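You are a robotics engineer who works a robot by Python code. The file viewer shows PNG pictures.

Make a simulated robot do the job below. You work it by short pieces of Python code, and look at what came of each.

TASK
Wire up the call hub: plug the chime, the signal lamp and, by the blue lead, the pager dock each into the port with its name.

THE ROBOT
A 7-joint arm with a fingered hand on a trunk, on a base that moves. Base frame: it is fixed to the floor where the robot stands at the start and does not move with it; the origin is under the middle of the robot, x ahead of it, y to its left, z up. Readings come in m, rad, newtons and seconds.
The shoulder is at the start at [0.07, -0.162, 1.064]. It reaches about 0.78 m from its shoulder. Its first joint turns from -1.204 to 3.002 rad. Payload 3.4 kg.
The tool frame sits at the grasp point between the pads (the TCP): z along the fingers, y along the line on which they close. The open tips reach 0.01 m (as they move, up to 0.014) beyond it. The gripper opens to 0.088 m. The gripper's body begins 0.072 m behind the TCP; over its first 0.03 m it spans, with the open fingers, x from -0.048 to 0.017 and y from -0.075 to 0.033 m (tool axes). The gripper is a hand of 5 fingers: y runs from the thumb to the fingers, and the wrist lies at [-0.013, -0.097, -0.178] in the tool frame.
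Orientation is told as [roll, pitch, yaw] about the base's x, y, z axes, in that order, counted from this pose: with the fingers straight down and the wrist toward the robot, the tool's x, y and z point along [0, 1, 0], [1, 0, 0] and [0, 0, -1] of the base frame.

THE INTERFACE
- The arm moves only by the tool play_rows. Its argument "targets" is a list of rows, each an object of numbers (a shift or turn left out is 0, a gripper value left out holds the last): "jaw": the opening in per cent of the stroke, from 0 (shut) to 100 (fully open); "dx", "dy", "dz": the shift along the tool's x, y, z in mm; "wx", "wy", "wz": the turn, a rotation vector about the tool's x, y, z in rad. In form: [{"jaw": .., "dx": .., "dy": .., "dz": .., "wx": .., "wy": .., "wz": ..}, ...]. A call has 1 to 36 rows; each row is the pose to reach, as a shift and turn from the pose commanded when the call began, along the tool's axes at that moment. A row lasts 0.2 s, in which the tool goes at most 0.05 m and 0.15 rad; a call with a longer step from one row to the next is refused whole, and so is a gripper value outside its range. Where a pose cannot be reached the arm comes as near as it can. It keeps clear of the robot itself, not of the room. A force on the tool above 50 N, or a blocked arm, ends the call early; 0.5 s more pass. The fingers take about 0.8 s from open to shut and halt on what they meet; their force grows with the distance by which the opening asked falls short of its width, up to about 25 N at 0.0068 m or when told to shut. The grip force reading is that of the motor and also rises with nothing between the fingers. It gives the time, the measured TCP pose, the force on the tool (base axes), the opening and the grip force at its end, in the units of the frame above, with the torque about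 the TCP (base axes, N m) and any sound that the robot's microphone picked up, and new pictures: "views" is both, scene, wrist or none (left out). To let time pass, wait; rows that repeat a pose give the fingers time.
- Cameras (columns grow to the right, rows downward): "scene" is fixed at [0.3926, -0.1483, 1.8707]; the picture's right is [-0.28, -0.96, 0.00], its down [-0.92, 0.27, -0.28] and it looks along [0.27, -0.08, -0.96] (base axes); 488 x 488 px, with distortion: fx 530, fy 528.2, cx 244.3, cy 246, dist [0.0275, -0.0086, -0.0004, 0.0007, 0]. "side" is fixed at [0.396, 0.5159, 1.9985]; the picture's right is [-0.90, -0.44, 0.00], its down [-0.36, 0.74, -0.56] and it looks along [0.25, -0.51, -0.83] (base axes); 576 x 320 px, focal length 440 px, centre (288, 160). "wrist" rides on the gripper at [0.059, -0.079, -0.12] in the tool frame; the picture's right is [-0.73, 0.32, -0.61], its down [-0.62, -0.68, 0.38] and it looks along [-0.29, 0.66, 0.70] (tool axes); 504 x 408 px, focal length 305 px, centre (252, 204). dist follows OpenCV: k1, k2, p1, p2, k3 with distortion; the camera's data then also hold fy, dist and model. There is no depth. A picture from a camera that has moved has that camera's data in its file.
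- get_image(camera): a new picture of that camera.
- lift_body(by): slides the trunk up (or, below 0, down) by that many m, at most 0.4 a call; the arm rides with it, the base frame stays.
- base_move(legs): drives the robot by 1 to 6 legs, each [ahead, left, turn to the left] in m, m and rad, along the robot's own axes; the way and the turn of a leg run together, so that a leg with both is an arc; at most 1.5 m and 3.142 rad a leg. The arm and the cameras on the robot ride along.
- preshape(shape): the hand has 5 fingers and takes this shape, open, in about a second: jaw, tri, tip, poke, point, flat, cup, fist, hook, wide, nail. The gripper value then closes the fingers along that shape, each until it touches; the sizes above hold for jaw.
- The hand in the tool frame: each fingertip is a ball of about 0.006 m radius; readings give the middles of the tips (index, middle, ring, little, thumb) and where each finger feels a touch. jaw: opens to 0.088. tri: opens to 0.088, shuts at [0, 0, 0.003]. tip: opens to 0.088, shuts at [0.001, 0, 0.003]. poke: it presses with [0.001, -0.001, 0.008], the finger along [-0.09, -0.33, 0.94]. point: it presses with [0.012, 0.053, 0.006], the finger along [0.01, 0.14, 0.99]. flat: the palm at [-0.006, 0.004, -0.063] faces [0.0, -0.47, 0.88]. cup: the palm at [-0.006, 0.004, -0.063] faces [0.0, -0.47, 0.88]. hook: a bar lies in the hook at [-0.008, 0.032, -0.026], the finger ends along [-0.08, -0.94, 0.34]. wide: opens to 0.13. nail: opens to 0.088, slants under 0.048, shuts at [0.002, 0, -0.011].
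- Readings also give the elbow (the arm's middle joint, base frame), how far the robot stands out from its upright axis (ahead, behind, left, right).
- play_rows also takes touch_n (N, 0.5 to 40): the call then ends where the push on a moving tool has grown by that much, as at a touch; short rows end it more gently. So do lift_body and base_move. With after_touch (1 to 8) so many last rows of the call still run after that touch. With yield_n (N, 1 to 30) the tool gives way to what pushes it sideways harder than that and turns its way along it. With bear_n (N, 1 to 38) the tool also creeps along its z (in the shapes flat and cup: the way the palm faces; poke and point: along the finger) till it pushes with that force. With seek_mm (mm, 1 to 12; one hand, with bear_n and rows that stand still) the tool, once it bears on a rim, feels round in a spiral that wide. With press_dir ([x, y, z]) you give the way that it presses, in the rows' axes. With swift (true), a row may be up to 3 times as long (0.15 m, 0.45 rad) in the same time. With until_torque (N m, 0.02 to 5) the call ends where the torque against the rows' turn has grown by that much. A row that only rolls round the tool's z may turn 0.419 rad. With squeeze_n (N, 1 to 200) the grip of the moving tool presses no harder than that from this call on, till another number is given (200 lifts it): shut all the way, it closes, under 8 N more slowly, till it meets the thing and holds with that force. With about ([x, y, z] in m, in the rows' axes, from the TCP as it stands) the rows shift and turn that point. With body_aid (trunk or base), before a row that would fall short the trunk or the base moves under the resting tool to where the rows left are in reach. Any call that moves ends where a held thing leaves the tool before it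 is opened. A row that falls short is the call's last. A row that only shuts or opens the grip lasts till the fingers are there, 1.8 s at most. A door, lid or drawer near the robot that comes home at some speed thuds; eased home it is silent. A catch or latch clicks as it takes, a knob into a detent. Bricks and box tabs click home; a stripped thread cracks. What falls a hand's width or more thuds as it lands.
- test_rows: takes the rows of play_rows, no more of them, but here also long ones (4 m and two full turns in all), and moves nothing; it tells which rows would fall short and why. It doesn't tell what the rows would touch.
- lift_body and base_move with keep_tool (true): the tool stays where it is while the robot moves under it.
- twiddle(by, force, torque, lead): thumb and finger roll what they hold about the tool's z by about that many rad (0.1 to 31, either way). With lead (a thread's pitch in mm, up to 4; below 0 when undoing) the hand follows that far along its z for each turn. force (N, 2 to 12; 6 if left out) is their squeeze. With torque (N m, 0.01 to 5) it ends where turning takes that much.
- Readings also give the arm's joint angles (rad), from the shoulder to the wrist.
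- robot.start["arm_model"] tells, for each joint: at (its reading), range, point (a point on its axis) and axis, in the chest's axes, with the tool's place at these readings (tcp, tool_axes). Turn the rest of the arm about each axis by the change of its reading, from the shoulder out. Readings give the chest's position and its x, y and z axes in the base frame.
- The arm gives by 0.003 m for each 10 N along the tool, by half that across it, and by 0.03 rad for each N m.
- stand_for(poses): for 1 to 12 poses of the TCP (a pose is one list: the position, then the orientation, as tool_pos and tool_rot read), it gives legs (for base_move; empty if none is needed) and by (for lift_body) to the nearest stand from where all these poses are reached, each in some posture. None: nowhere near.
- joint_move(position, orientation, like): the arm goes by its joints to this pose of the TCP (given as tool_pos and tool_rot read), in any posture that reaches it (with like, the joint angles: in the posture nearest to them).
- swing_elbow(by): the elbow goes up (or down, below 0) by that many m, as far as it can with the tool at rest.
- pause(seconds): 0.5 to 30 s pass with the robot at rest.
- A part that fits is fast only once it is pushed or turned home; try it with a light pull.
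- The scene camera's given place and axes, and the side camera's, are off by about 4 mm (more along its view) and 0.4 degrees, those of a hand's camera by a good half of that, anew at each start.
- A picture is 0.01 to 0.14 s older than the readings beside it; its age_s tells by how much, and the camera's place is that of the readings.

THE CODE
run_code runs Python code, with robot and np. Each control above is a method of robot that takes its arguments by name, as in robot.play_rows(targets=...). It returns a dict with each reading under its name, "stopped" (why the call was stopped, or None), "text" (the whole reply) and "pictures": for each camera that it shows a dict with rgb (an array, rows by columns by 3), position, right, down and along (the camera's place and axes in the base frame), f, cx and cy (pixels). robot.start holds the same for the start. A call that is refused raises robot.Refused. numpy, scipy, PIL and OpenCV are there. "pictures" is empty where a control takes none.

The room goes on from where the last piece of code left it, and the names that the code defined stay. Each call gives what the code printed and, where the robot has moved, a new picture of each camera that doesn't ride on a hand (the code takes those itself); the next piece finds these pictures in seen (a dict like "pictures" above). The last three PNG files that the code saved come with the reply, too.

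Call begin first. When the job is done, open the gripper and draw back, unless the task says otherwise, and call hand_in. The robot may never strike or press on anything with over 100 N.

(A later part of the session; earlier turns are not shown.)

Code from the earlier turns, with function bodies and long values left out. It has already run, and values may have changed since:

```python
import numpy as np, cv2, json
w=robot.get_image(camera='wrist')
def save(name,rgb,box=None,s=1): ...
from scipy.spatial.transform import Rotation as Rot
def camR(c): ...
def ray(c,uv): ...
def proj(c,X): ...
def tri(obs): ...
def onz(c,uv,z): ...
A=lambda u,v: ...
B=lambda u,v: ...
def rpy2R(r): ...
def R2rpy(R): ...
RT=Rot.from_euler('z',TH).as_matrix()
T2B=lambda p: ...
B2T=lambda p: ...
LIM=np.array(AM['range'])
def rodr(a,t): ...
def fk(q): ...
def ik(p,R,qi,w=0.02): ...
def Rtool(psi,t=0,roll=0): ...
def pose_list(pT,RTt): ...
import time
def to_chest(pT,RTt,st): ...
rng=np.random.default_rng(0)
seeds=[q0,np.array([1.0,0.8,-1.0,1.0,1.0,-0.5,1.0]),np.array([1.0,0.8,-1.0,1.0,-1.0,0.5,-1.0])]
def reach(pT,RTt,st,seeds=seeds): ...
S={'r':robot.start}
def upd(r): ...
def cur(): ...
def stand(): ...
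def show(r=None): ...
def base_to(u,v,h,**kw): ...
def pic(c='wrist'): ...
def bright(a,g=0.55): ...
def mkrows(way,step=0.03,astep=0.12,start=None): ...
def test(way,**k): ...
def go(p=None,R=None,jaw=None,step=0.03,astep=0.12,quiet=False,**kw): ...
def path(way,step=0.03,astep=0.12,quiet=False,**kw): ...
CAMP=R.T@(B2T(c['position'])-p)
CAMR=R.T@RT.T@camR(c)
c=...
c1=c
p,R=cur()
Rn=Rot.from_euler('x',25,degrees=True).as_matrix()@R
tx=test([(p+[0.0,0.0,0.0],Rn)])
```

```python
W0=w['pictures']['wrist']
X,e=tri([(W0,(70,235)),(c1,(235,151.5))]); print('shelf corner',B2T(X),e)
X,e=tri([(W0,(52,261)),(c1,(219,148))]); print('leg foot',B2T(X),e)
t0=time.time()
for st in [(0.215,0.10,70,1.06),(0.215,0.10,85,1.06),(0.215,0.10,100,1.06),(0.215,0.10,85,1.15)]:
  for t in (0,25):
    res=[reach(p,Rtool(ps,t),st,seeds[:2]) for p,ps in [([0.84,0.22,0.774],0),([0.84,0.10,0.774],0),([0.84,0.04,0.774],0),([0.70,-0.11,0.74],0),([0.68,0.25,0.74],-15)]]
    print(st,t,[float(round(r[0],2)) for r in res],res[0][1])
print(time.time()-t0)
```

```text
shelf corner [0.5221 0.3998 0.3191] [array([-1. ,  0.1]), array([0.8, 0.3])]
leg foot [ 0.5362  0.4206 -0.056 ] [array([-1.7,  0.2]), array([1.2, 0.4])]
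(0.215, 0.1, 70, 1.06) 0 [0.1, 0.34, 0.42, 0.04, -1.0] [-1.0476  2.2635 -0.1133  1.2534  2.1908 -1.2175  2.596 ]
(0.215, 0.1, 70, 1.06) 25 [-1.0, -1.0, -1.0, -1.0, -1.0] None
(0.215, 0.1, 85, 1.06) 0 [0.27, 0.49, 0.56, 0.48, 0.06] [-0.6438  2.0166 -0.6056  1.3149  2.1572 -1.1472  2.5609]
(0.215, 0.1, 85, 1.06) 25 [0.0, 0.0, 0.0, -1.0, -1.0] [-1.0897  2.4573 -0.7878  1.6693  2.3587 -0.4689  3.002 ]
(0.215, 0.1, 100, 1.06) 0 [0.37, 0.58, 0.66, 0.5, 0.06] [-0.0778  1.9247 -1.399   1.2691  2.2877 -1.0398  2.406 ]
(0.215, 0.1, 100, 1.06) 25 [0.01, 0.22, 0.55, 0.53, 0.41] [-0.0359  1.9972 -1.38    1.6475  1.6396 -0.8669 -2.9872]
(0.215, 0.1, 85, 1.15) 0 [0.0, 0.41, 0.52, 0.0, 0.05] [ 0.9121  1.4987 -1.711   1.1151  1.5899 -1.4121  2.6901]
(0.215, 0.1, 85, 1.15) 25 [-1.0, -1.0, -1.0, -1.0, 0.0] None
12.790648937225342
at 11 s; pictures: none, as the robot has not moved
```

```python
r=base_to(0.205,0.07,stand()[2]); print(r['text']); print(stand())
```

```text
t: 12.9
tool_pos: [0.6034, 0.1055, 1.0737]
tool_rot: [0.335, 0.368, 0.523]
contact_force: [0.3, -1.6, 0.1]
moment: [-0.04, 0.0, 0.0]
opening: 0.0878
grip_force: 0.1
shape: jaw
fingertips: [[0.005, 0.0495, 0.0019], [-0.0087, 0.0502, 0.0032], [-0.023, 0.0488, -0.0005], [-0.0363, 0.0481, -0.0151], [0.0006, -0.0496, 0.0007]]
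joint angles: [2.058, 0.227, -1.852, 1.861, 1.873, -0.911, 1.204]
elbow: [0.5656, -0.2218, 1.3225]
trunk travel left (down, up): [-0.67, 0.27]
robot x, y, heading: [0.2253, -0.0144, -0.002]
stands out: [0.454, 0.261, 0.261, 0.264]
chest position: [0.2231, -0.018, 1.1845]
chest axes: [[1.0, -0.0009, -0.0017], [0.0009, 1.0, 0.0012], [0.0017, -0.0012, 1.0]]
stops so far: 1
(np.float64(0.21151938455386335), np.float64(0.07319262229183261), np.float64(23.585408440973833), np.float64(1.1845))
at 13 s; pictures: scene, side
```

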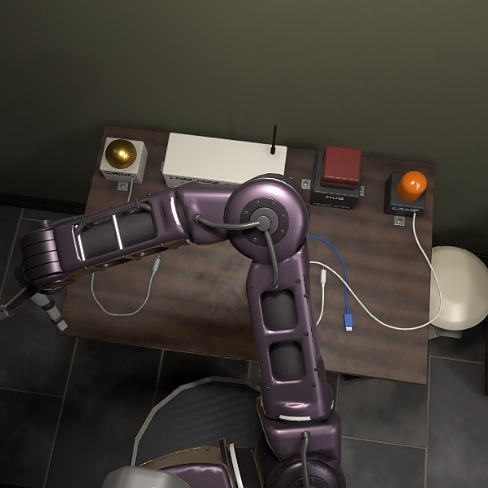

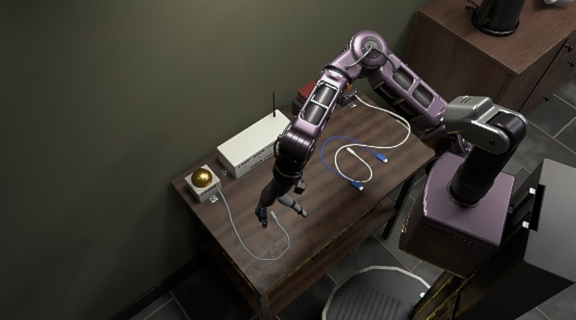

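```python
OBS={'hub':([0.863,-0.004,0.73],[0.963,0.257,0.813]),'dock':([0.86,-0.172,0.73],[0.962,-0.068,0.81]),'stack':([0.875,-0.158,0.8],[0.95,-0.083,0.865]),
'lamp':([0.858,-0.325,0.73],[0.93,-0.245,0.85]),'chime':([0.86,0.315,0.73],[0.935,0.39,0.83]),'ant':([0.937,0.021,0.81],[0.947,0.031,0.94]),
'table':([0.5,-0.35,0.3],[1.005,0.435,0.73]),'wall':([1.02,-2,0],[2,2,3])}
def boxd(P,b):
    lo,hi=np.array(b[0]),np.array(b[1]); return np.linalg.norm(np.maximum(np.maximum(lo-P,P-hi),0),axis=-1)
HANDP=np.array([[x,y,z] for x in (-0.048,-0.015,0.02) for y in (-0.057,0,0.062) for z in (0.009,-0.03,-0.07,-0.109)])
def clear(p,R):
    P=np.vstack([p+HANDP@R.T]); sph=[(p+R@CAMP,0.03),(p+R@np.array([-0.013,-0.097,-0.178]),0.06),(p+R@np.array([-0.013,-0.05,-0.115]),0.045)]
    out={}
    for k,b in OBS.items(): out[k]=round(float(min(boxd(P,b).min(),*[boxd(s,b)-r for s,r in sph])),3)
    return sorted(out.items(),key=lambda a:a[1])[:3]
def Rx(a): return Rot.from_euler('x',a,degrees=True).as_matrix()
def Ry(a): return Rot.from_euler('y',a,degrees=True).as_matrix()
def Rz(a): return Rot.from_euler('z',a,degrees=True).as_matrix()
Rn=Rtool(85)@Rx(-20); pn=np.array([0.72,0.06,0.86])
print(Rn, clear(pn,Rn))
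tx=test([([0.66,0.15,1.0],Rn),(pn,Rn)]); print(tx)
if 'would fall short' not in tx:
    path([([0.66,0.15,1.0],Rn),(pn,Rn)]); print(S['r']['joint angles'])
    c3=pic(); save('c.png',c3['rgb'],None,2)
```

```text
[[ 0.0872  0.9361  0.3407]
 [ 0.9962 -0.0819 -0.0298]
 [ 0.      0.342  -0.9397]] [('hub', 0.1), ('table', 0.102), ('dock', 0.128)]
would fall short: row 8, 9, 10, 11 (row 8: joint 3, 6 at its end (1 is at the shoulder); short by 0.035 m and 0.0 rad; another posture of the arm reaches the last pose; with body_aid the robot looks for a place from which the rows are in reach)
fingertips at the last pose, as now bent (base frame): [[0.725, -0.252, 0.875], [0.72, -0.265, 0.875], [0.712, -0.276, 0.877], [0.699, -0.284, 0.892], [0.641, -0.211, 0.842]]
at 13 s; pictures: scene, side
```

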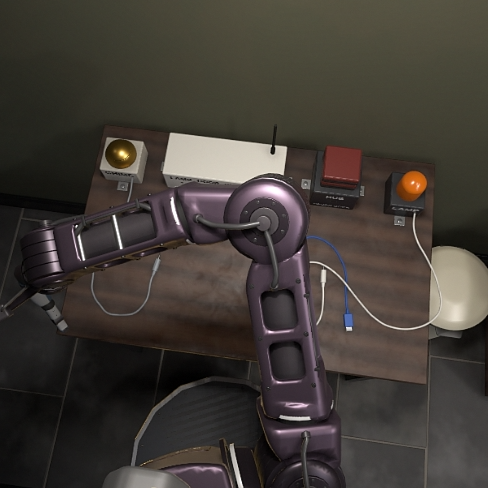

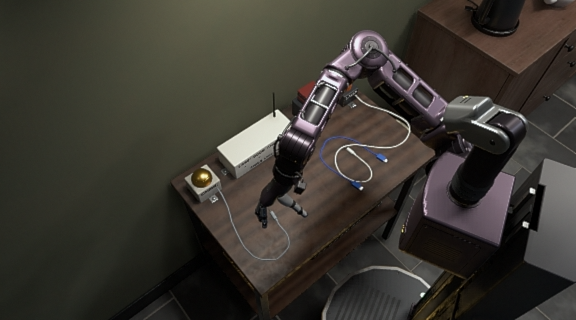

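```python
def allik(pT,RTt,st,n=10):
    p,R=to_chest(pT,RTt,st); out=[]
    for i in range(n):
        q,e,m=ik(p,R,rng.uniform(LIM[:,0],LIM[:,1])*0.8+0.2*LIM.mean(1),w=0.05)
        if e<0.03 and all(np.abs(q-o[1]).max()>0.3 for o in out):
            el=Rz(st[2])@fk(q)[2][3]+[st[0],st[1],st[3]]
            out.append((m,q,el))
    return sorted(out,key=lambda a:-a[0])
def pik(*a,**k):
    for m,q,el in allik(*a,**k): print('   ',round(m,2),q.round(2),el.round(2))
print('view now'); pik(pn,Rn,stand())
st=(0.21,0.07,95,1.1)
print('view 95'); pik(pn,Rn,st)
print('p1'); pik([0.84,0.22,0.774],Rtool(0),st)
print('chimeplug'); pik([0.68,0.25,0.74],Rtool(-15),st)
print('lamp'); pik([0.70,-0.117,0.74],Rtool(0),st)
print('blue'); pik([0.6,-0.177,0.74],Rtool(180),st)
```

```text
view now
    0.19 [-0.04 -0.06  0.01  2.18 -0.46 -1.23  0.4 ] [ 0.35 -0.02  0.88]
    0.12 [-0.03  0.09 -0.09  2.18  2.69  1.3  -2.59] [ 0.37 -0.06  0.88]
view 95
    0.05 [ 0.82  2.49 -2.36  2.46 -0.25 -1.2   2.79] [ 0.58 -0.01  1.25]
    0.0 [ 0.03  2.06 -2.12  2.46 -0.33 -1.41 -2.75] [0.65 0.16 1.22]
p1
    0.38 [ 1.45  0.84  2.13  1.13  0.71  1.04 -1.51] [0.59 0.36 1.06]
    0.26 [-0.53  1.81 -0.77  1.13 -0.98  1.15 -0.63] [0.66 0.22 1.14]
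    0.25 [ 1.27  0.77  2.    1.13 -2.14 -1.16  1.51] [0.58 0.36 1.03]
    0.13 [ 2.3   1.24  2.44  1.13  2.43 -1.04  2.4 ] [0.65 0.26 1.14]
chimeplug
    0.35 [-0.5   1.86 -0.65  1.69 -1.07  1.06  0.09] [0.66 0.23 1.15]
    0.35 [ 1.52  0.46  2.21  1.69  0.9   0.94 -1.37] [0.5  0.43 1.07]
    0.34 [ 1.39  0.38  2.11  1.69 -2.05 -1.08  1.67] [0.48 0.44 1.04]
    0.02 [ 2.12  0.95  2.55  1.69  2.69 -0.74  2.81] [0.61 0.33 1.17]
    0.0 [-0.88  2.07 -0.57  1.69  2.43 -0.83  3.  ] [0.63 0.3  1.17]
lamp
    0.64 [-0.51  1.64 -1.87  1.75 -1.21 -0.18 -0.33] [0.67 0.17 1.1 ]
    0.24 [-0.42  1.64 -1.95  1.76  1.98  0.17  2.76] [0.67 0.17 1.1 ]
    0.0 [ 0.28  0.7   2.57  1.75  2.13  1.21 -2.73] [0.57 0.21 0.88]
blue
at 13 s; pictures: none, as the robot has not moved
```

```python
def jsweep(q1,n=11):
    qa=np.array(S['r']['joint angles']); st=stand(); Rc=Rz(st[2]); o=np.array([st[0],st[1],st[3]])
    for s in np.linspace(0,1,n):
        p,R,js=fk(qa+(q1-qa)*s); p=Rc@p+o; R=Rc@R
        print(round(s,1),p.round(2),(Rc@js[3]+o).round(2),clear(p,R)[:2])
def jmove(pT,RTt,like):
    pl=pose_list(pT,RTt); r=upd(robot.joint_move(position=pl[:3],orientation=pl[3:],like=[float(x) for x in like])); show(); print(r['joint angles']); return r
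pj=np.array([0.68,0.06,1.05])
q1,e,m=ik(*to_chest(pj,Rn,stand()),np.array([-0.04,-0.06,0.01,2.18,-0.46,-1.23,0.4])); print(q1,e,m)
jsweep(q1)
```

```text
[ 0.2185 -0.4014 -0.0145  2.5133 -0.7594 -1.4137 -0.075 ] 0.5266045236611374 2.220446049250313e-16
0.0 [0.51 0.34 1.07] [0.61 0.02 1.32] [('table', 0.3), ('chime', 0.351)]
0.1 [0.46 0.36 1.06] [0.62 0.05 1.27] [('table', 0.296), ('chime', 0.393)]
0.2 [0.42 0.39 1.07] [0.62 0.07 1.22] [('table', 0.322), ('chime', 0.452)]
0.3 [0.39 0.41 1.1 ] [0.62 0.09 1.17] [('table', 0.347), ('chime', 0.48)]
0.4 [0.39 0.43 1.15] [0.6  0.1  1.12] [('table', 0.39), ('chime', 0.504)]
0.5 [0.42 0.44 1.21] [0.58 0.11 1.07] [('table', 0.437), ('chime', 0.513)]
0.6 [0.48 0.42 1.25] [0.55 0.12 1.03] [('table', 0.464), ('wall', 0.484)]
0.7 [0.57 0.37 1.26] [0.51 0.12 0.99] [('wall', 0.385), ('chime', 0.446)]
0.8 [0.66 0.29 1.21] [0.47 0.11 0.95] [('wall', 0.296), ('chime', 0.378)]
0.9 [0.71 0.19 1.13] [0.42 0.11 0.93] [('wall', 0.25), ('ant', 0.295)]
1.0 [0.7  0.07 1.02] [0.37 0.1  0.91] [('ant', 0.214), ('stack', 0.245)]
at 13 s; pictures: none, as the robot has not moved
```

```python
pj=np.array([0.70,0.06,0.90])
q1,e,m=ik(*to_chest(pj,Rn,stand()),np.array([-0.04,-0.06,0.01,2.18,-0.46,-1.23,0.4])); print(q1,e,m)
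jsweep(q1)
if e<0.03:
    jmove(pj,Rn,q1)
    c3=pic(); save('c.png',c3['rgb'],None,2)
```

```text
[-0.0147 -0.1692  0.043   2.34   -0.4837 -1.339   0.2269] 0.0006268958435636647 0.07468570464789459
0.0 [0.51 0.34 1.07] [0.61 0.02 1.32] [('table', 0.3), ('chime', 0.351)]
0.1 [0.47 0.36 1.06] [0.62 0.05 1.27] [('table', 0.293), ('chime', 0.386)]
0.2 [0.43 0.39 1.07] [0.63 0.06 1.21] [('table', 0.31), ('chime', 0.433)]
0.3 [0.42 0.41 1.09] [0.62 0.07 1.15] [('table', 0.326), ('chime', 0.46)]
0.4 [0.43 0.43 1.12] [0.61 0.08 1.09] [('table', 0.346), ('chime', 0.463)]
0.5 [0.47 0.44 1.15] [0.58 0.08 1.04] [('table', 0.364), ('chime', 0.445)]
0.6 [0.54 0.42 1.16] [0.55 0.07 0.99] [('table', 0.367), ('chime', 0.402)]
0.7 [0.62 0.38 1.13] [0.51 0.06 0.95] [('wall', 0.329), ('chime', 0.336)]
0.8 [0.69 0.3  1.07] [0.46 0.05 0.91] [('wall', 0.258), ('chime', 0.265)]
0.9 [0.72 0.19 0.99] [0.4  0.03 0.89] [('hub', 0.199), ('ant', 0.203)]
1.0 [0.7  0.06 0.9 ] [0.34 0.01 0.88] [('hub', 0.141), ('table', 0.142)]
t 17.2 stop None pT [0.7002 0.0612 0.9001] x [0.088 0.996 0.002] z [ 0.344 -0.028 -0.939] F [-0.9  0.4 -0.3] open 0.0879 grip 0.1
[-0.009, -0.045, -0.038, 2.339, -0.478, -1.408, 0.356]
at 17 s; pictures: scene, side, c.png
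```

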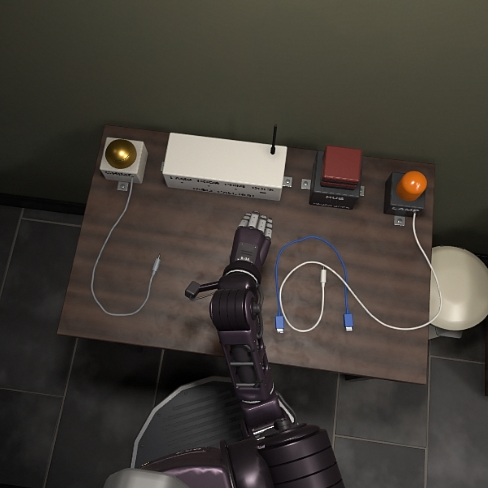

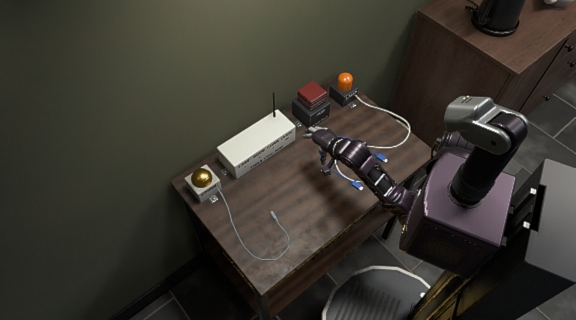

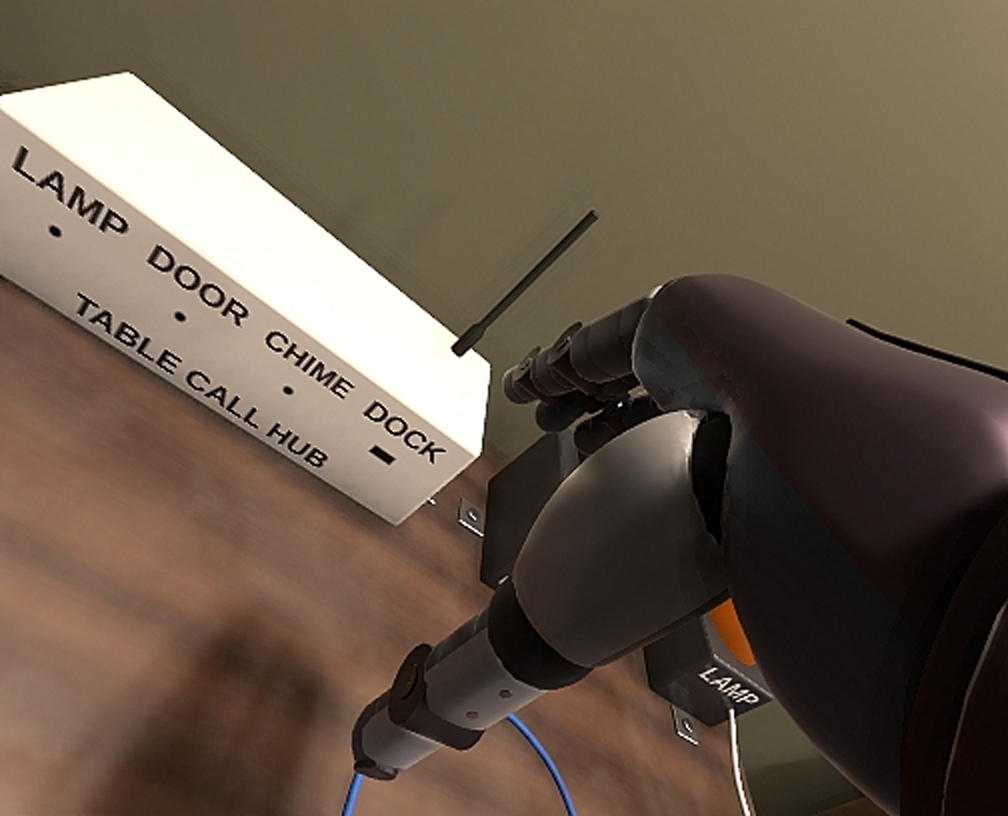

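```python
V={}
def snap(name,s=2,fn='c.png',box=None,g=None):
    r=upd(robot.pause(seconds=0.5)); c=pic(); p,R=cur()
    c['p']=p;c['R']=R; V[name]=c
    if fn: save(fn,c['rgb'] if g is None else bright(c['rgb'],g),box,s)
    return c
snap('v0',fn=None)
def trygo(p,R,**k):
    tx=test([(p,R)])
    if 'would fall short' in tx: print(tx.split('\n')[0]); return False
    go(p,R,**k); return True
R1=Rtool(85)@Rx(-35)
print(clear(np.array([0.79,0.0,0.81]),R1))
if trygo([0.79,0.0,0.81],R1): snap('v1',fn='a.png'); print(S['r']['elbow'],S['r']['joint angles'])
if trygo([0.79,0.10,0.81],R1): snap('v2',fn='b.png')
```

```text
[('hub', 0.03), ('dock', 0.037), ('table', 0.04)]
t 20.0 stop None pT [ 0.7902 -0.0007  0.8082] x [0.089 0.996 0.   ] z [ 0.569 -0.051 -0.821] F [-0.9 -0.7  0. ] open 0.0879 grip 0.0
  >> ["joints allow a turn about the tool's z of: [0.698, -1.745]"]
[0.2956, -0.2433, 0.8792] [-0.079, 0.215, 0.021, 1.833, -0.602, -0.728, 0.859]
t 21.8 stop None pT [0.7893 0.1    0.8124] x [0.089 0.996 0.   ] z [ 0.569 -0.051 -0.821] F [-0.4  0.6 -0.9] open 0.0879 grip 0.1
  >> ["joints allow a turn about the tool's z of: [0.873, -4.887]"]
at 22 s; pictures: scene, side, a.png, b.png
```

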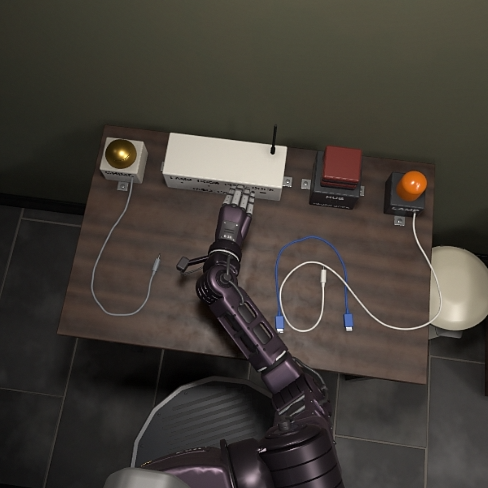

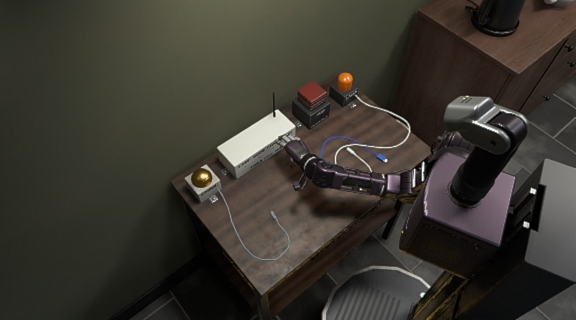

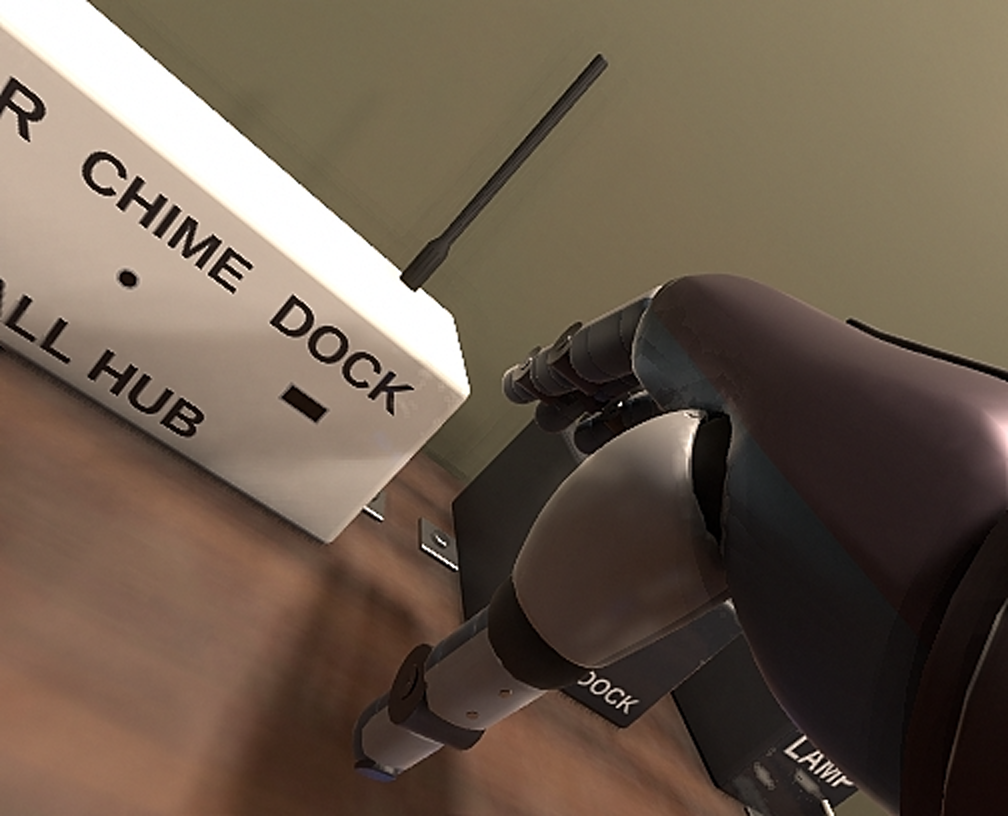

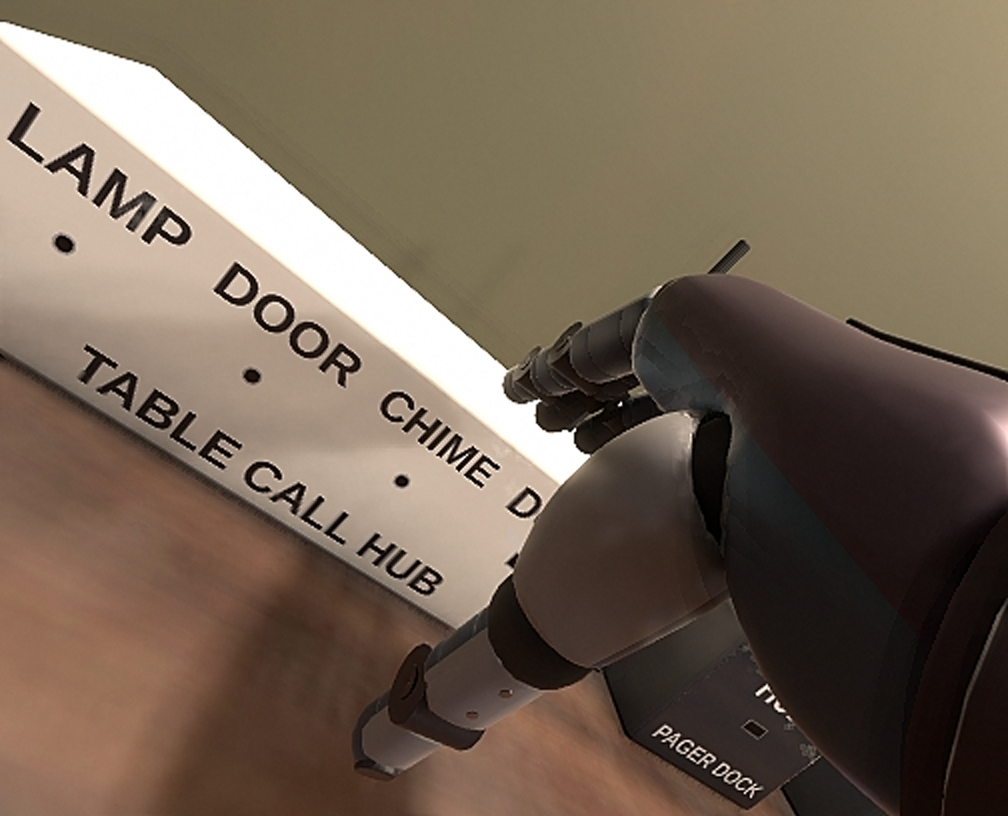

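```python
def cgo(p,R,minc=0.015,**k):
    p=np.array(p,float); p0,Rs=cur(); rv=Rot.from_matrix(Rs.T@R).as_rotvec()
    cl=min((clear(p0+(p-p0)*s,Rs@Rot.from_rotvec(rv*s).as_matrix())[0][::-1] for s in np.linspace(0.1,1,10)))
    if cl[0]<minc: print('too close',cl); return False
    return trygo(p,R,**k)
if cgo([0.78,-0.16,0.81],R1): snap('v3',fn='a.png')
if cgo([0.76,-0.06,0.83],Rtool(50)@Rx(-25)): snap('v4',fn='b.png')
if cgo([0.76,0.09,0.83],Rtool(50)@Rx(-25)): snap('v5',fn='c.png')
```

```text
t 24.7 stop None pT [ 0.7781 -0.1618  0.8112] x [ 0.087  0.996 -0.003] z [ 0.578 -0.053 -0.814] F [-0.1  0.6  0.6] open 0.0879 grip 0.0
  >> ["joints allow a turn about the tool's z of: [4.887, -4.887]"]
t 26.8 stop None pT [ 0.7633 -0.0569  0.8284] x [0.638 0.77  0.   ] z [ 0.322 -0.267 -0.909] F [-0.2  1.   0. ] open 0.0879 grip 0.1
  >> ["joints allow a turn about the tool's z of: [0.524, -4.712]"]
would fall short: row 3 (row 3: the arm would meet the robot's body; short by 0.02 m and 0.0 rad; the last pose is in reach with the trunk moved by 0.05 m; with body_aid the robot looks for a place from which the rows are in reach)
at 27 s; pictures: scene, side, a.png, b.png
```

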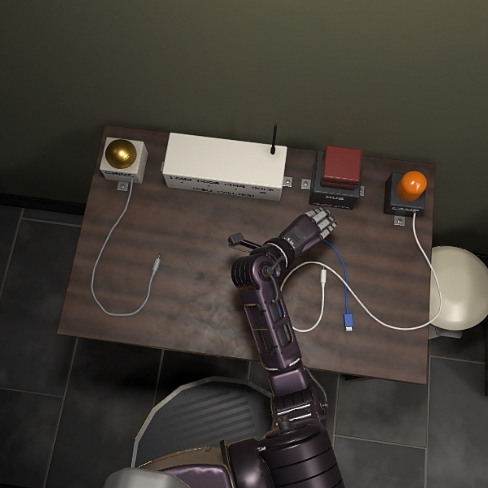

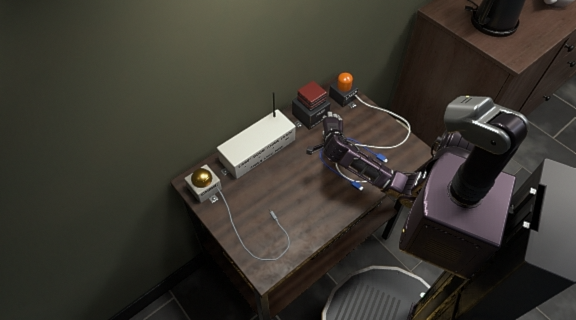

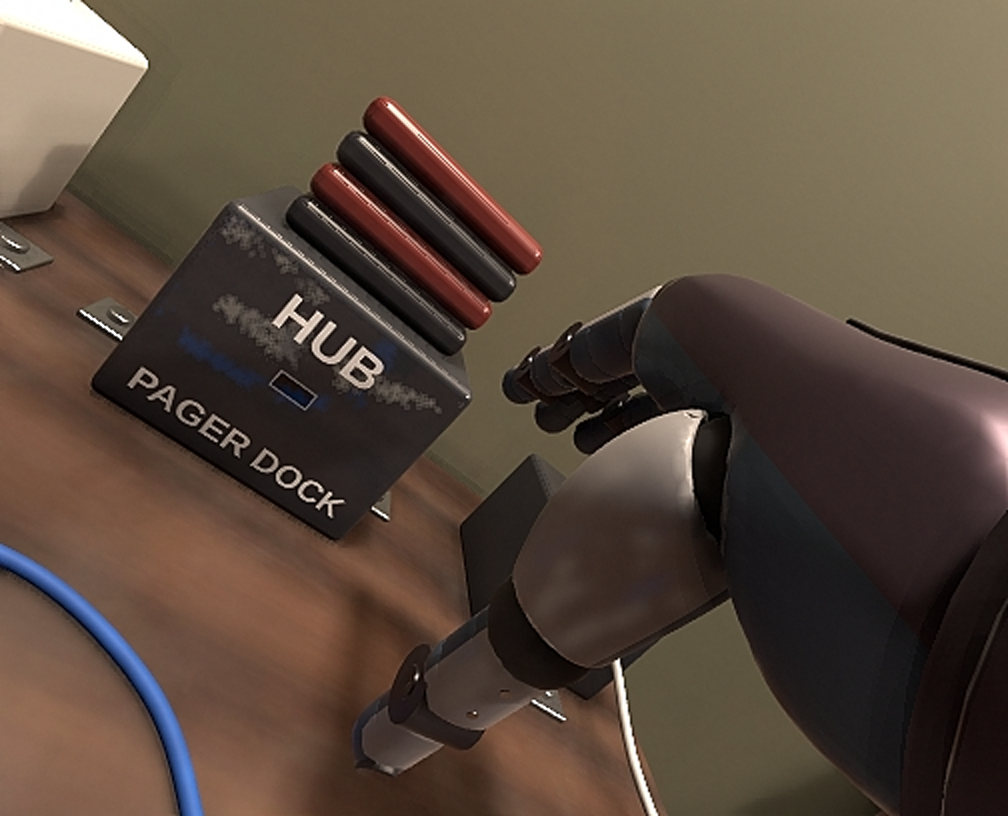

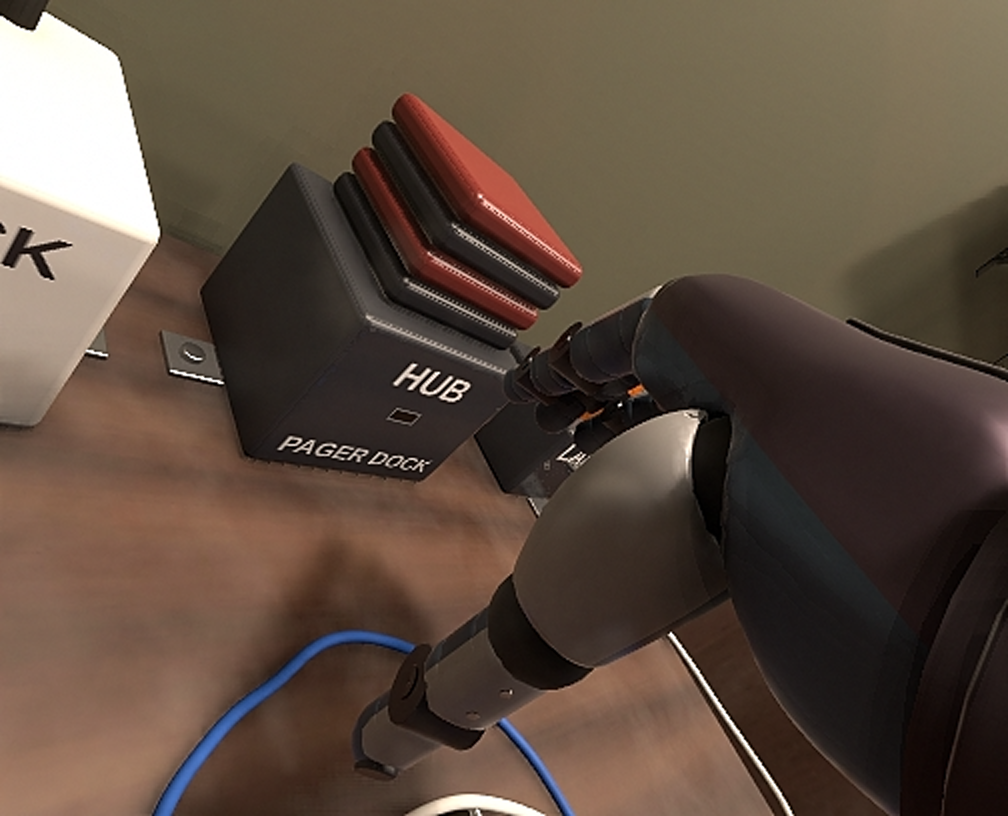

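```python
def crop(c,uv,h=25,s=10,g=None):
    a=c['rgb']; a=np.pad(a,((h,h),(h,h),(0,0))); u,v=int(round(uv[0])),int(round(uv[1]))
    a=a[v:v+2*h,u:u+2*h]
    if g: a=bright(a,g)
    return cv2.resize(a,None,fx=s,fy=s,interpolation=cv2.INTER_CUBIC)
im=np.vstack([np.hstack([crop(V['v1'],(152,201),g=0.5),crop(V['v3'],(146,195),g=0.5)]),np.hstack([crop(V['v1'],(64,139),g=0.6),crop(V['v4'],(201,208),g=0.5)])])
save('a.png',im)
```

```text
at 27 s; pictures: a.png
```

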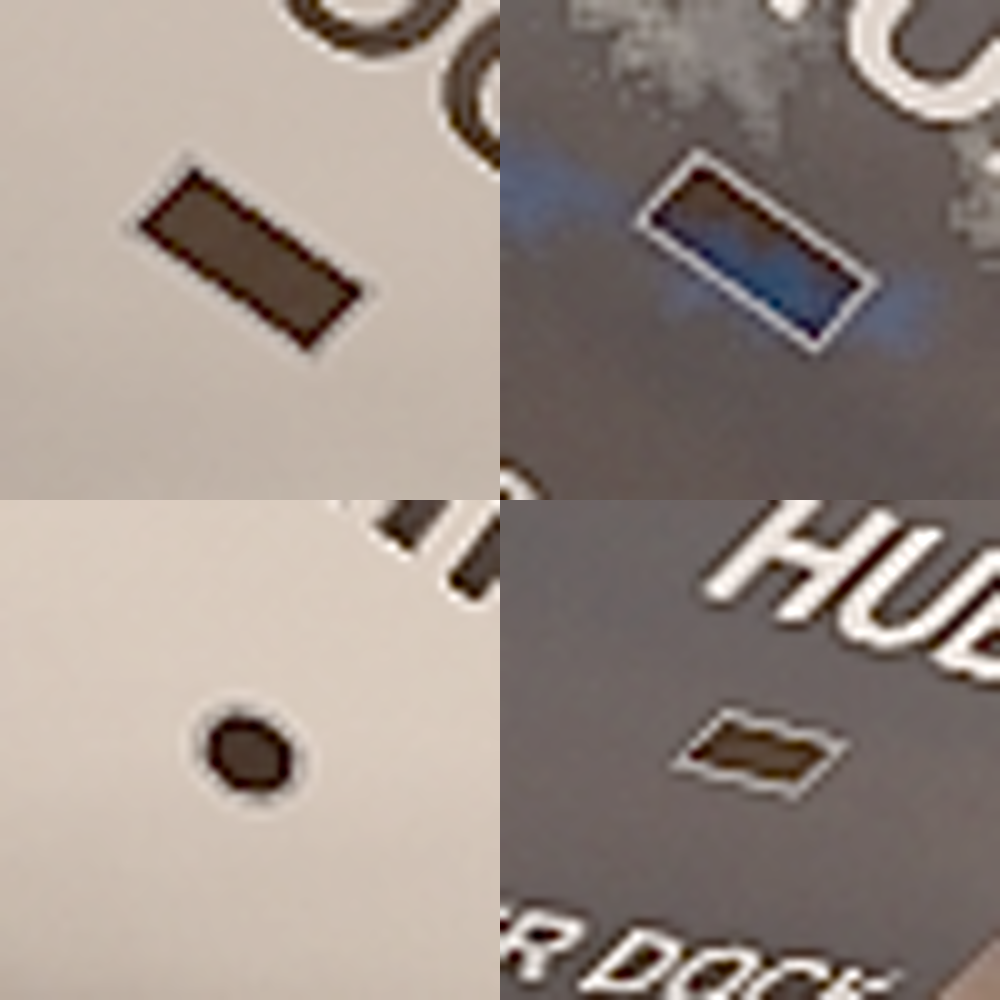

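```python
for k,c in V.items():
    print(k,c['R'].T@(B2T(c['position'])-c['p']),Rot.from_matrix(CAMR.T@c['R'].T@RT.T@camR(c)).as_rotvec())
def blob(c,uv,h=9,dark=True):
    g=c['rgb'].astype(float).mean(2); u,v=int(round(uv[0])),int(round(uv[1]))
    a=g[v-h:v+h+1,u-h:u+h+1]; bg=np.median(np.r_[a[0],a[-1],a[:,0],a[:,-1]]); mn=a.min()
    wgt=np.clip((bg-a)/(bg-mn)*1.6-0.45,0,1)
    n,lab=cv2.connectedComponents((wgt>0).astype(np.uint8)); 
    k=lab[h,h] if lab[h,h]>0 else lab.flat[a.argmin()]
    wgt=wgt*(lab==k); yy,xx=np.mgrid[-h:h+1,-h:h+1]
    return np.array([u+(wgt*xx).sum()/wgt.sum(),v+(wgt*yy).sum()/wgt.sum()])
O=[]
for vn,nm,uv,h in [('v0','p1',(27,115),8),('v0','p2',(90,158),7),('v0','p3',(144,195),7),('v0','p4',(191,227),10),('v1','p3',(64,139),9),('v1','p4',(152,201),15),('v2','p1',(32,121),10),('v2','p2',(126,188),9),('v2','p3',(201,240),8)]:
    b=blob(V[vn],uv,h); O.append((vn,nm,b)); print(vn,nm,b)
cr=lambda uv,px,h=25,s=10:(round(uv[0])-h+(px[0]+.5)/s-.5,round(uv[1])-h+(px[1]+.5)/s-.5)
O.append(('v3','d',np.array(cr((146,195),(257.5,251)))))
O.append(('v4','d',np.array(cr((201,208),(261,254)))))
im=np.hstack([crop(V['v2'],(377,364),g=0.5),crop(V['v0'],(236,258),g=0.6)])
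im2=np.hstack([crop(V['v1'],(220,270),g=0.5),crop(V['v4'],(96,176),g=0.6)])
save('a.png',np.vstack([im,im2]))
for nm in ['p1','p2','p3','p4','d']:
    X,e=tri([(V[vn],uv) for vn,n,uv in O if n==nm]); print(nm,B2T(X),e)
```

```text
v0 [ 0.0563 -0.0785 -0.12  ] [-0.0001 -0.0009 -0.001 ]
v1 [ 0.0568 -0.0789 -0.121 ] [ 0.003  -0.0002 -0.0005]
v2 [ 0.0585 -0.0792 -0.1191] [-0.0004  0.0034 -0.0015]
v3 [ 0.0583 -0.0777 -0.1208] [-0.0008 -0.0001 -0.0009]
v4 [ 0.0582 -0.0789 -0.1188] [ 0.0011  0.002  -0.002 ]
v0 p1 [ 26.9216 115.6359]
v0 p2 [ 89.4838 158.3195]
v0 p3 [143.5216 195.1922]
v0 p4 [190.7161 227.3843]
v1 p3 [ 63.4672 139.0238]
v1 p4 [151.5835 201.4779]
v2 p1 [ 31.5755 121.5502]
v2 p2 [125.5593 187.6107]
v2 p3 [200.3897 240.1933]
p1 [0.8555 0.2226 0.7781] [array([-0.6, -0.5]), array([0.8, 0.8])]
p2 [0.8559 0.1616 0.7779] [array([-0.2, -0.4]), array([0.3, 0.5])]
p3 [0.851  0.1018 0.7809] [array([-1.2, -0.3]), array([1.3, 0.9]), array([ 0.8, -0.2])]
p4 [0.8496 0.0418 0.782 ] [array([-0.8, -0.1]), array([1.5, 0.2])]
d [ 0.8505 -0.1135  0.7814] [array([-0.3,  0.2]), array([ 0.2, -0.2])]
at 27 s; pictures: a.png
```

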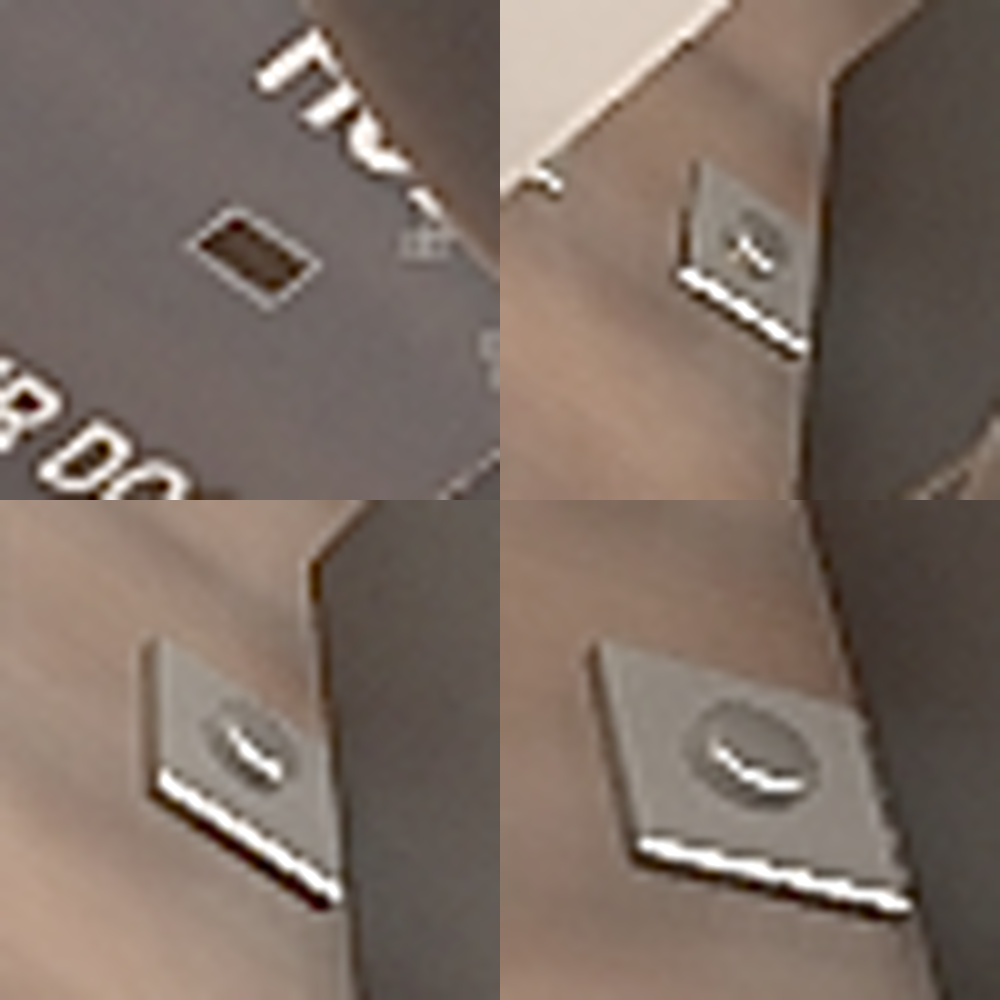

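```python
O.append(('v2','d',np.array(cr((377,364),(254,256)))))
ok=cgo([0.76,-0.04,0.90],Rtool(50)@Rx(-15))
if ok:
    r=base_to(*B2T(list(S['r']['robot x, y, heading'][:2])+[0])[:2],60,keep_tool=True); print(r['text']); print(stand())
```

```text
would fall short: row 2 (row 2: the arm would meet the robot's body; short by 0.014 m and 0.035 rad; the last pose is in reach with the trunk moved by 0.05 m; with body_aid the robot looks for a place from which the rows are in reach)
at 27 s; pictures: scene, side
```

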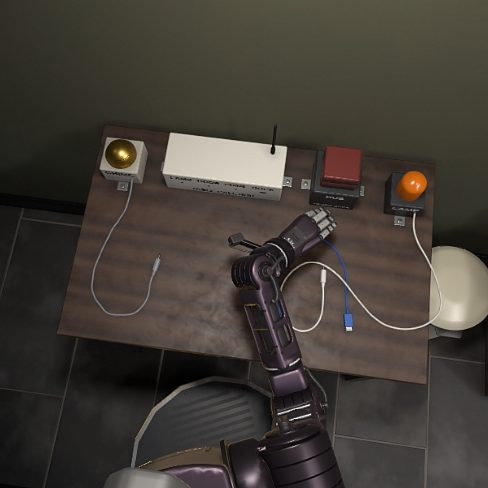

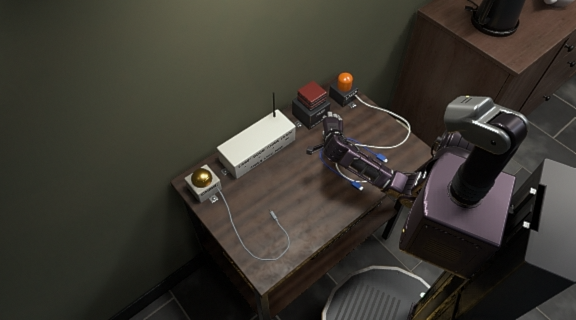

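```python
upd(robot.lift_body(by=0.14)); show()
r=upd(robot.base_move(legs=[[0,0,float(np.radians(95-stand()[2]))]])); print(r['text']); print(stand()); show()
qA=np.array([-0.5,1.75,-1.3,1.6,-1.1,0.4,-0.2])
pj=np.array([0.72,0.10,1.02]); 
q1,e,m=ik(*to_chest(pj,Rtool(0),stand()),qA); print(q1,e,m)
jsweep(q1)
```

```text
t 29.6 stop None pT [ 0.7622 -0.0588  0.9676] x [ 0.637  0.771 -0.003] z [ 0.322 -0.269 -0.908] F [-0.1  0.4 -0.1] open 0.0879 grip 0.0
t: 33.0
tool_pos: [0.6875, 0.3057, 0.9686]
tool_rot: [-0.003, -0.433, 0.145]
contact_force: [-1.2, 0.8, 0.2]
moment: [0.01, 0.06, -0.01]
opening: 0.0879
grip_force: 0.1
shape: jaw
fingertips: [[0.005, 0.0495, 0.0019], [-0.0087, 0.0502, 0.0032], [-0.023, 0.0488, -0.0005], [-0.0363, 0.0481, -0.0151], [0.0006, -0.0496, 0.0007]]
joint angles: [0.061, 0.14, 0.012, 1.897, -0.801, -1.41, 1.021]
elbow: [0.454, 0.0297, 1.0168]
trunk travel left (down, up): [-0.807, 0.133]
robot x, y, heading: [0.2199, -0.0199, 1.248]
stands out: [0.488, 0.261, 0.261, 0.401]
chest position: [0.2231, -0.0182, 1.3225]
chest axes: [[0.315, 0.9491, -0.0004], [-0.9491, 0.315, 0.0012], [0.0013, 0.0, 1.0]]
stops so far: 1
(np.float64(0.21159977410919453), np.float64(0.0730094897731647), np.float64(95.20513283232674), np.float64(1.3225))
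t 33.0 stop None pT [0.5066 0.5563 0.9686] x [-0.529  0.849 -0.003] z [ 0.357  0.22  -0.908] F [-1.4  0.3  0.2] open 0.0879 grip 0.1
[-0.1322  2.0985 -1.4807  1.9624 -1.2381  0.6241 -0.2393] 7.007518563157132e-05 0.4671502519312525
0.0 [0.51 0.55 0.97] [0.4  0.21 1.02] [('table', 0.216), ('chime', 0.354)]
0.1 [0.51 0.59 1.01] [0.46 0.21 1.03] [('table', 0.267), ('chime', 0.387)]
0.2 [0.49 0.61 1.03] [0.51 0.2  1.05] [('table', 0.289), ('chime', 0.407)]
0.3 [0.46 0.62 1.03] [0.56 0.2  1.08] [('table', 0.251), ('chime', 0.435)]
0.4 [0.44 0.6  1.01] [0.6  0.2  1.12] [('table', 0.213), ('chime', 0.408)]
0.5 [0.44 0.55 0.96] [0.63 0.2  1.17] [('table', 0.192), ('chime', 0.358)]
0.6 [0.46 0.48 0.92] [0.66 0.2  1.22] [('table', 0.168), ('chime', 0.301)]
0.7 [0.51 0.4  0.89] [0.67 0.2  1.28] [('table', 0.108), ('chime', 0.25)]
0.8 [0.58 0.3  0.89] [0.67 0.2  1.34] [('table', 0.117), ('chime', 0.227)]
0.9 [0.66 0.2  0.94] [0.66 0.2  1.4 ] [('table', 0.176), ('hub', 0.216)]
1.0 [0.72 0.1  1.02] [0.64 0.2  1.45] [('ant', 0.21), ('wall', 0.21)]
at 33 s; pictures: scene, side
```

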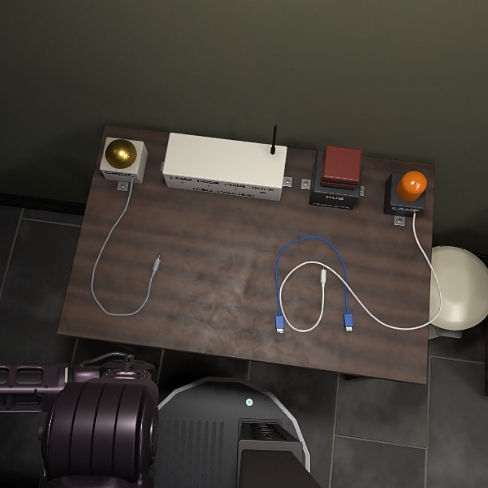

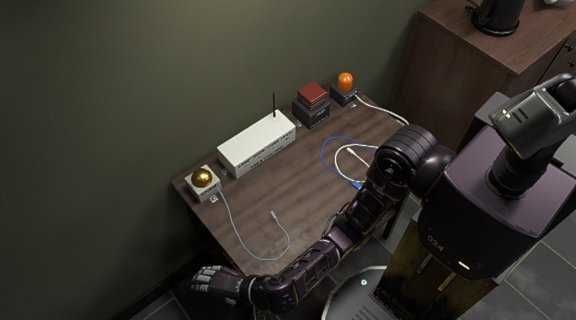

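```python
jmove(pj,Rtool(0),q1)
upd(robot.lift_body(by=-0.14)); show(); print(stand())
r=upd(robot.preshape(shape='tri')); print(r['text'])
snap('w0')
```

```text
t 37.1 stop None pT [0.7193 0.0992 1.0208] x [ 1.    -0.001 -0.001] z [-0.001  0.002 -1.   ] F [0.  0.4 0.8] open 0.0879 grip 0.0
[-0.169, 2.107, -1.47, 1.974, -1.225, 0.593, -0.241]
t 39.5 stop None pT [0.7202 0.1001 0.881 ] x [ 1.    -0.001 -0.001] z [-0.001  0.003 -1.   ] F [1.  0.8 0.1] open 0.0879 grip 0.1
(np.float64(0.21274542866452495), np.float64(0.07263871269748343), np.float64(95.20513283232674), np.float64(1.1817))
t: 40.4
tool_pos: [0.6998, -0.1978, 0.8805]
tool_rot: [-0.001, 0.002, -1.985]
contact_force: [0.7, 0.2, -0.7]
moment: [0.02, -0.03, 0.03]
opening: 0.0861
grip_force: 0.0
shape: tri
fingertips: [[0.0071, 0.0486, 0.0021], [-0.0072, 0.0508, 0.0032], [-0.0215, -0.0064, -0.042], [-0.03, -0.0077, -0.0465], [0.0006, -0.0496, 0.0007]]
joint angles: [-0.143, 2.11, -1.48, 1.977, -1.237, 0.609, -0.234]
elbow: [0.6691, -0.0676, 1.3134]
trunk travel left (down, up): [-0.667, 0.273]
robot x, y, heading: [0.2199, -0.0199, 1.248]
stands out: [0.261, 0.261, 0.261, 0.597]
chest position: [0.2241, -0.019, 1.1817]
chest axes: [[0.316, 0.9488, 0.0005], [-0.9488, 0.316, 0.0026], [0.0023, -0.0013, 1.0]]
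stops so far: 1
at 41 s; pictures: scene, side, c.png
```

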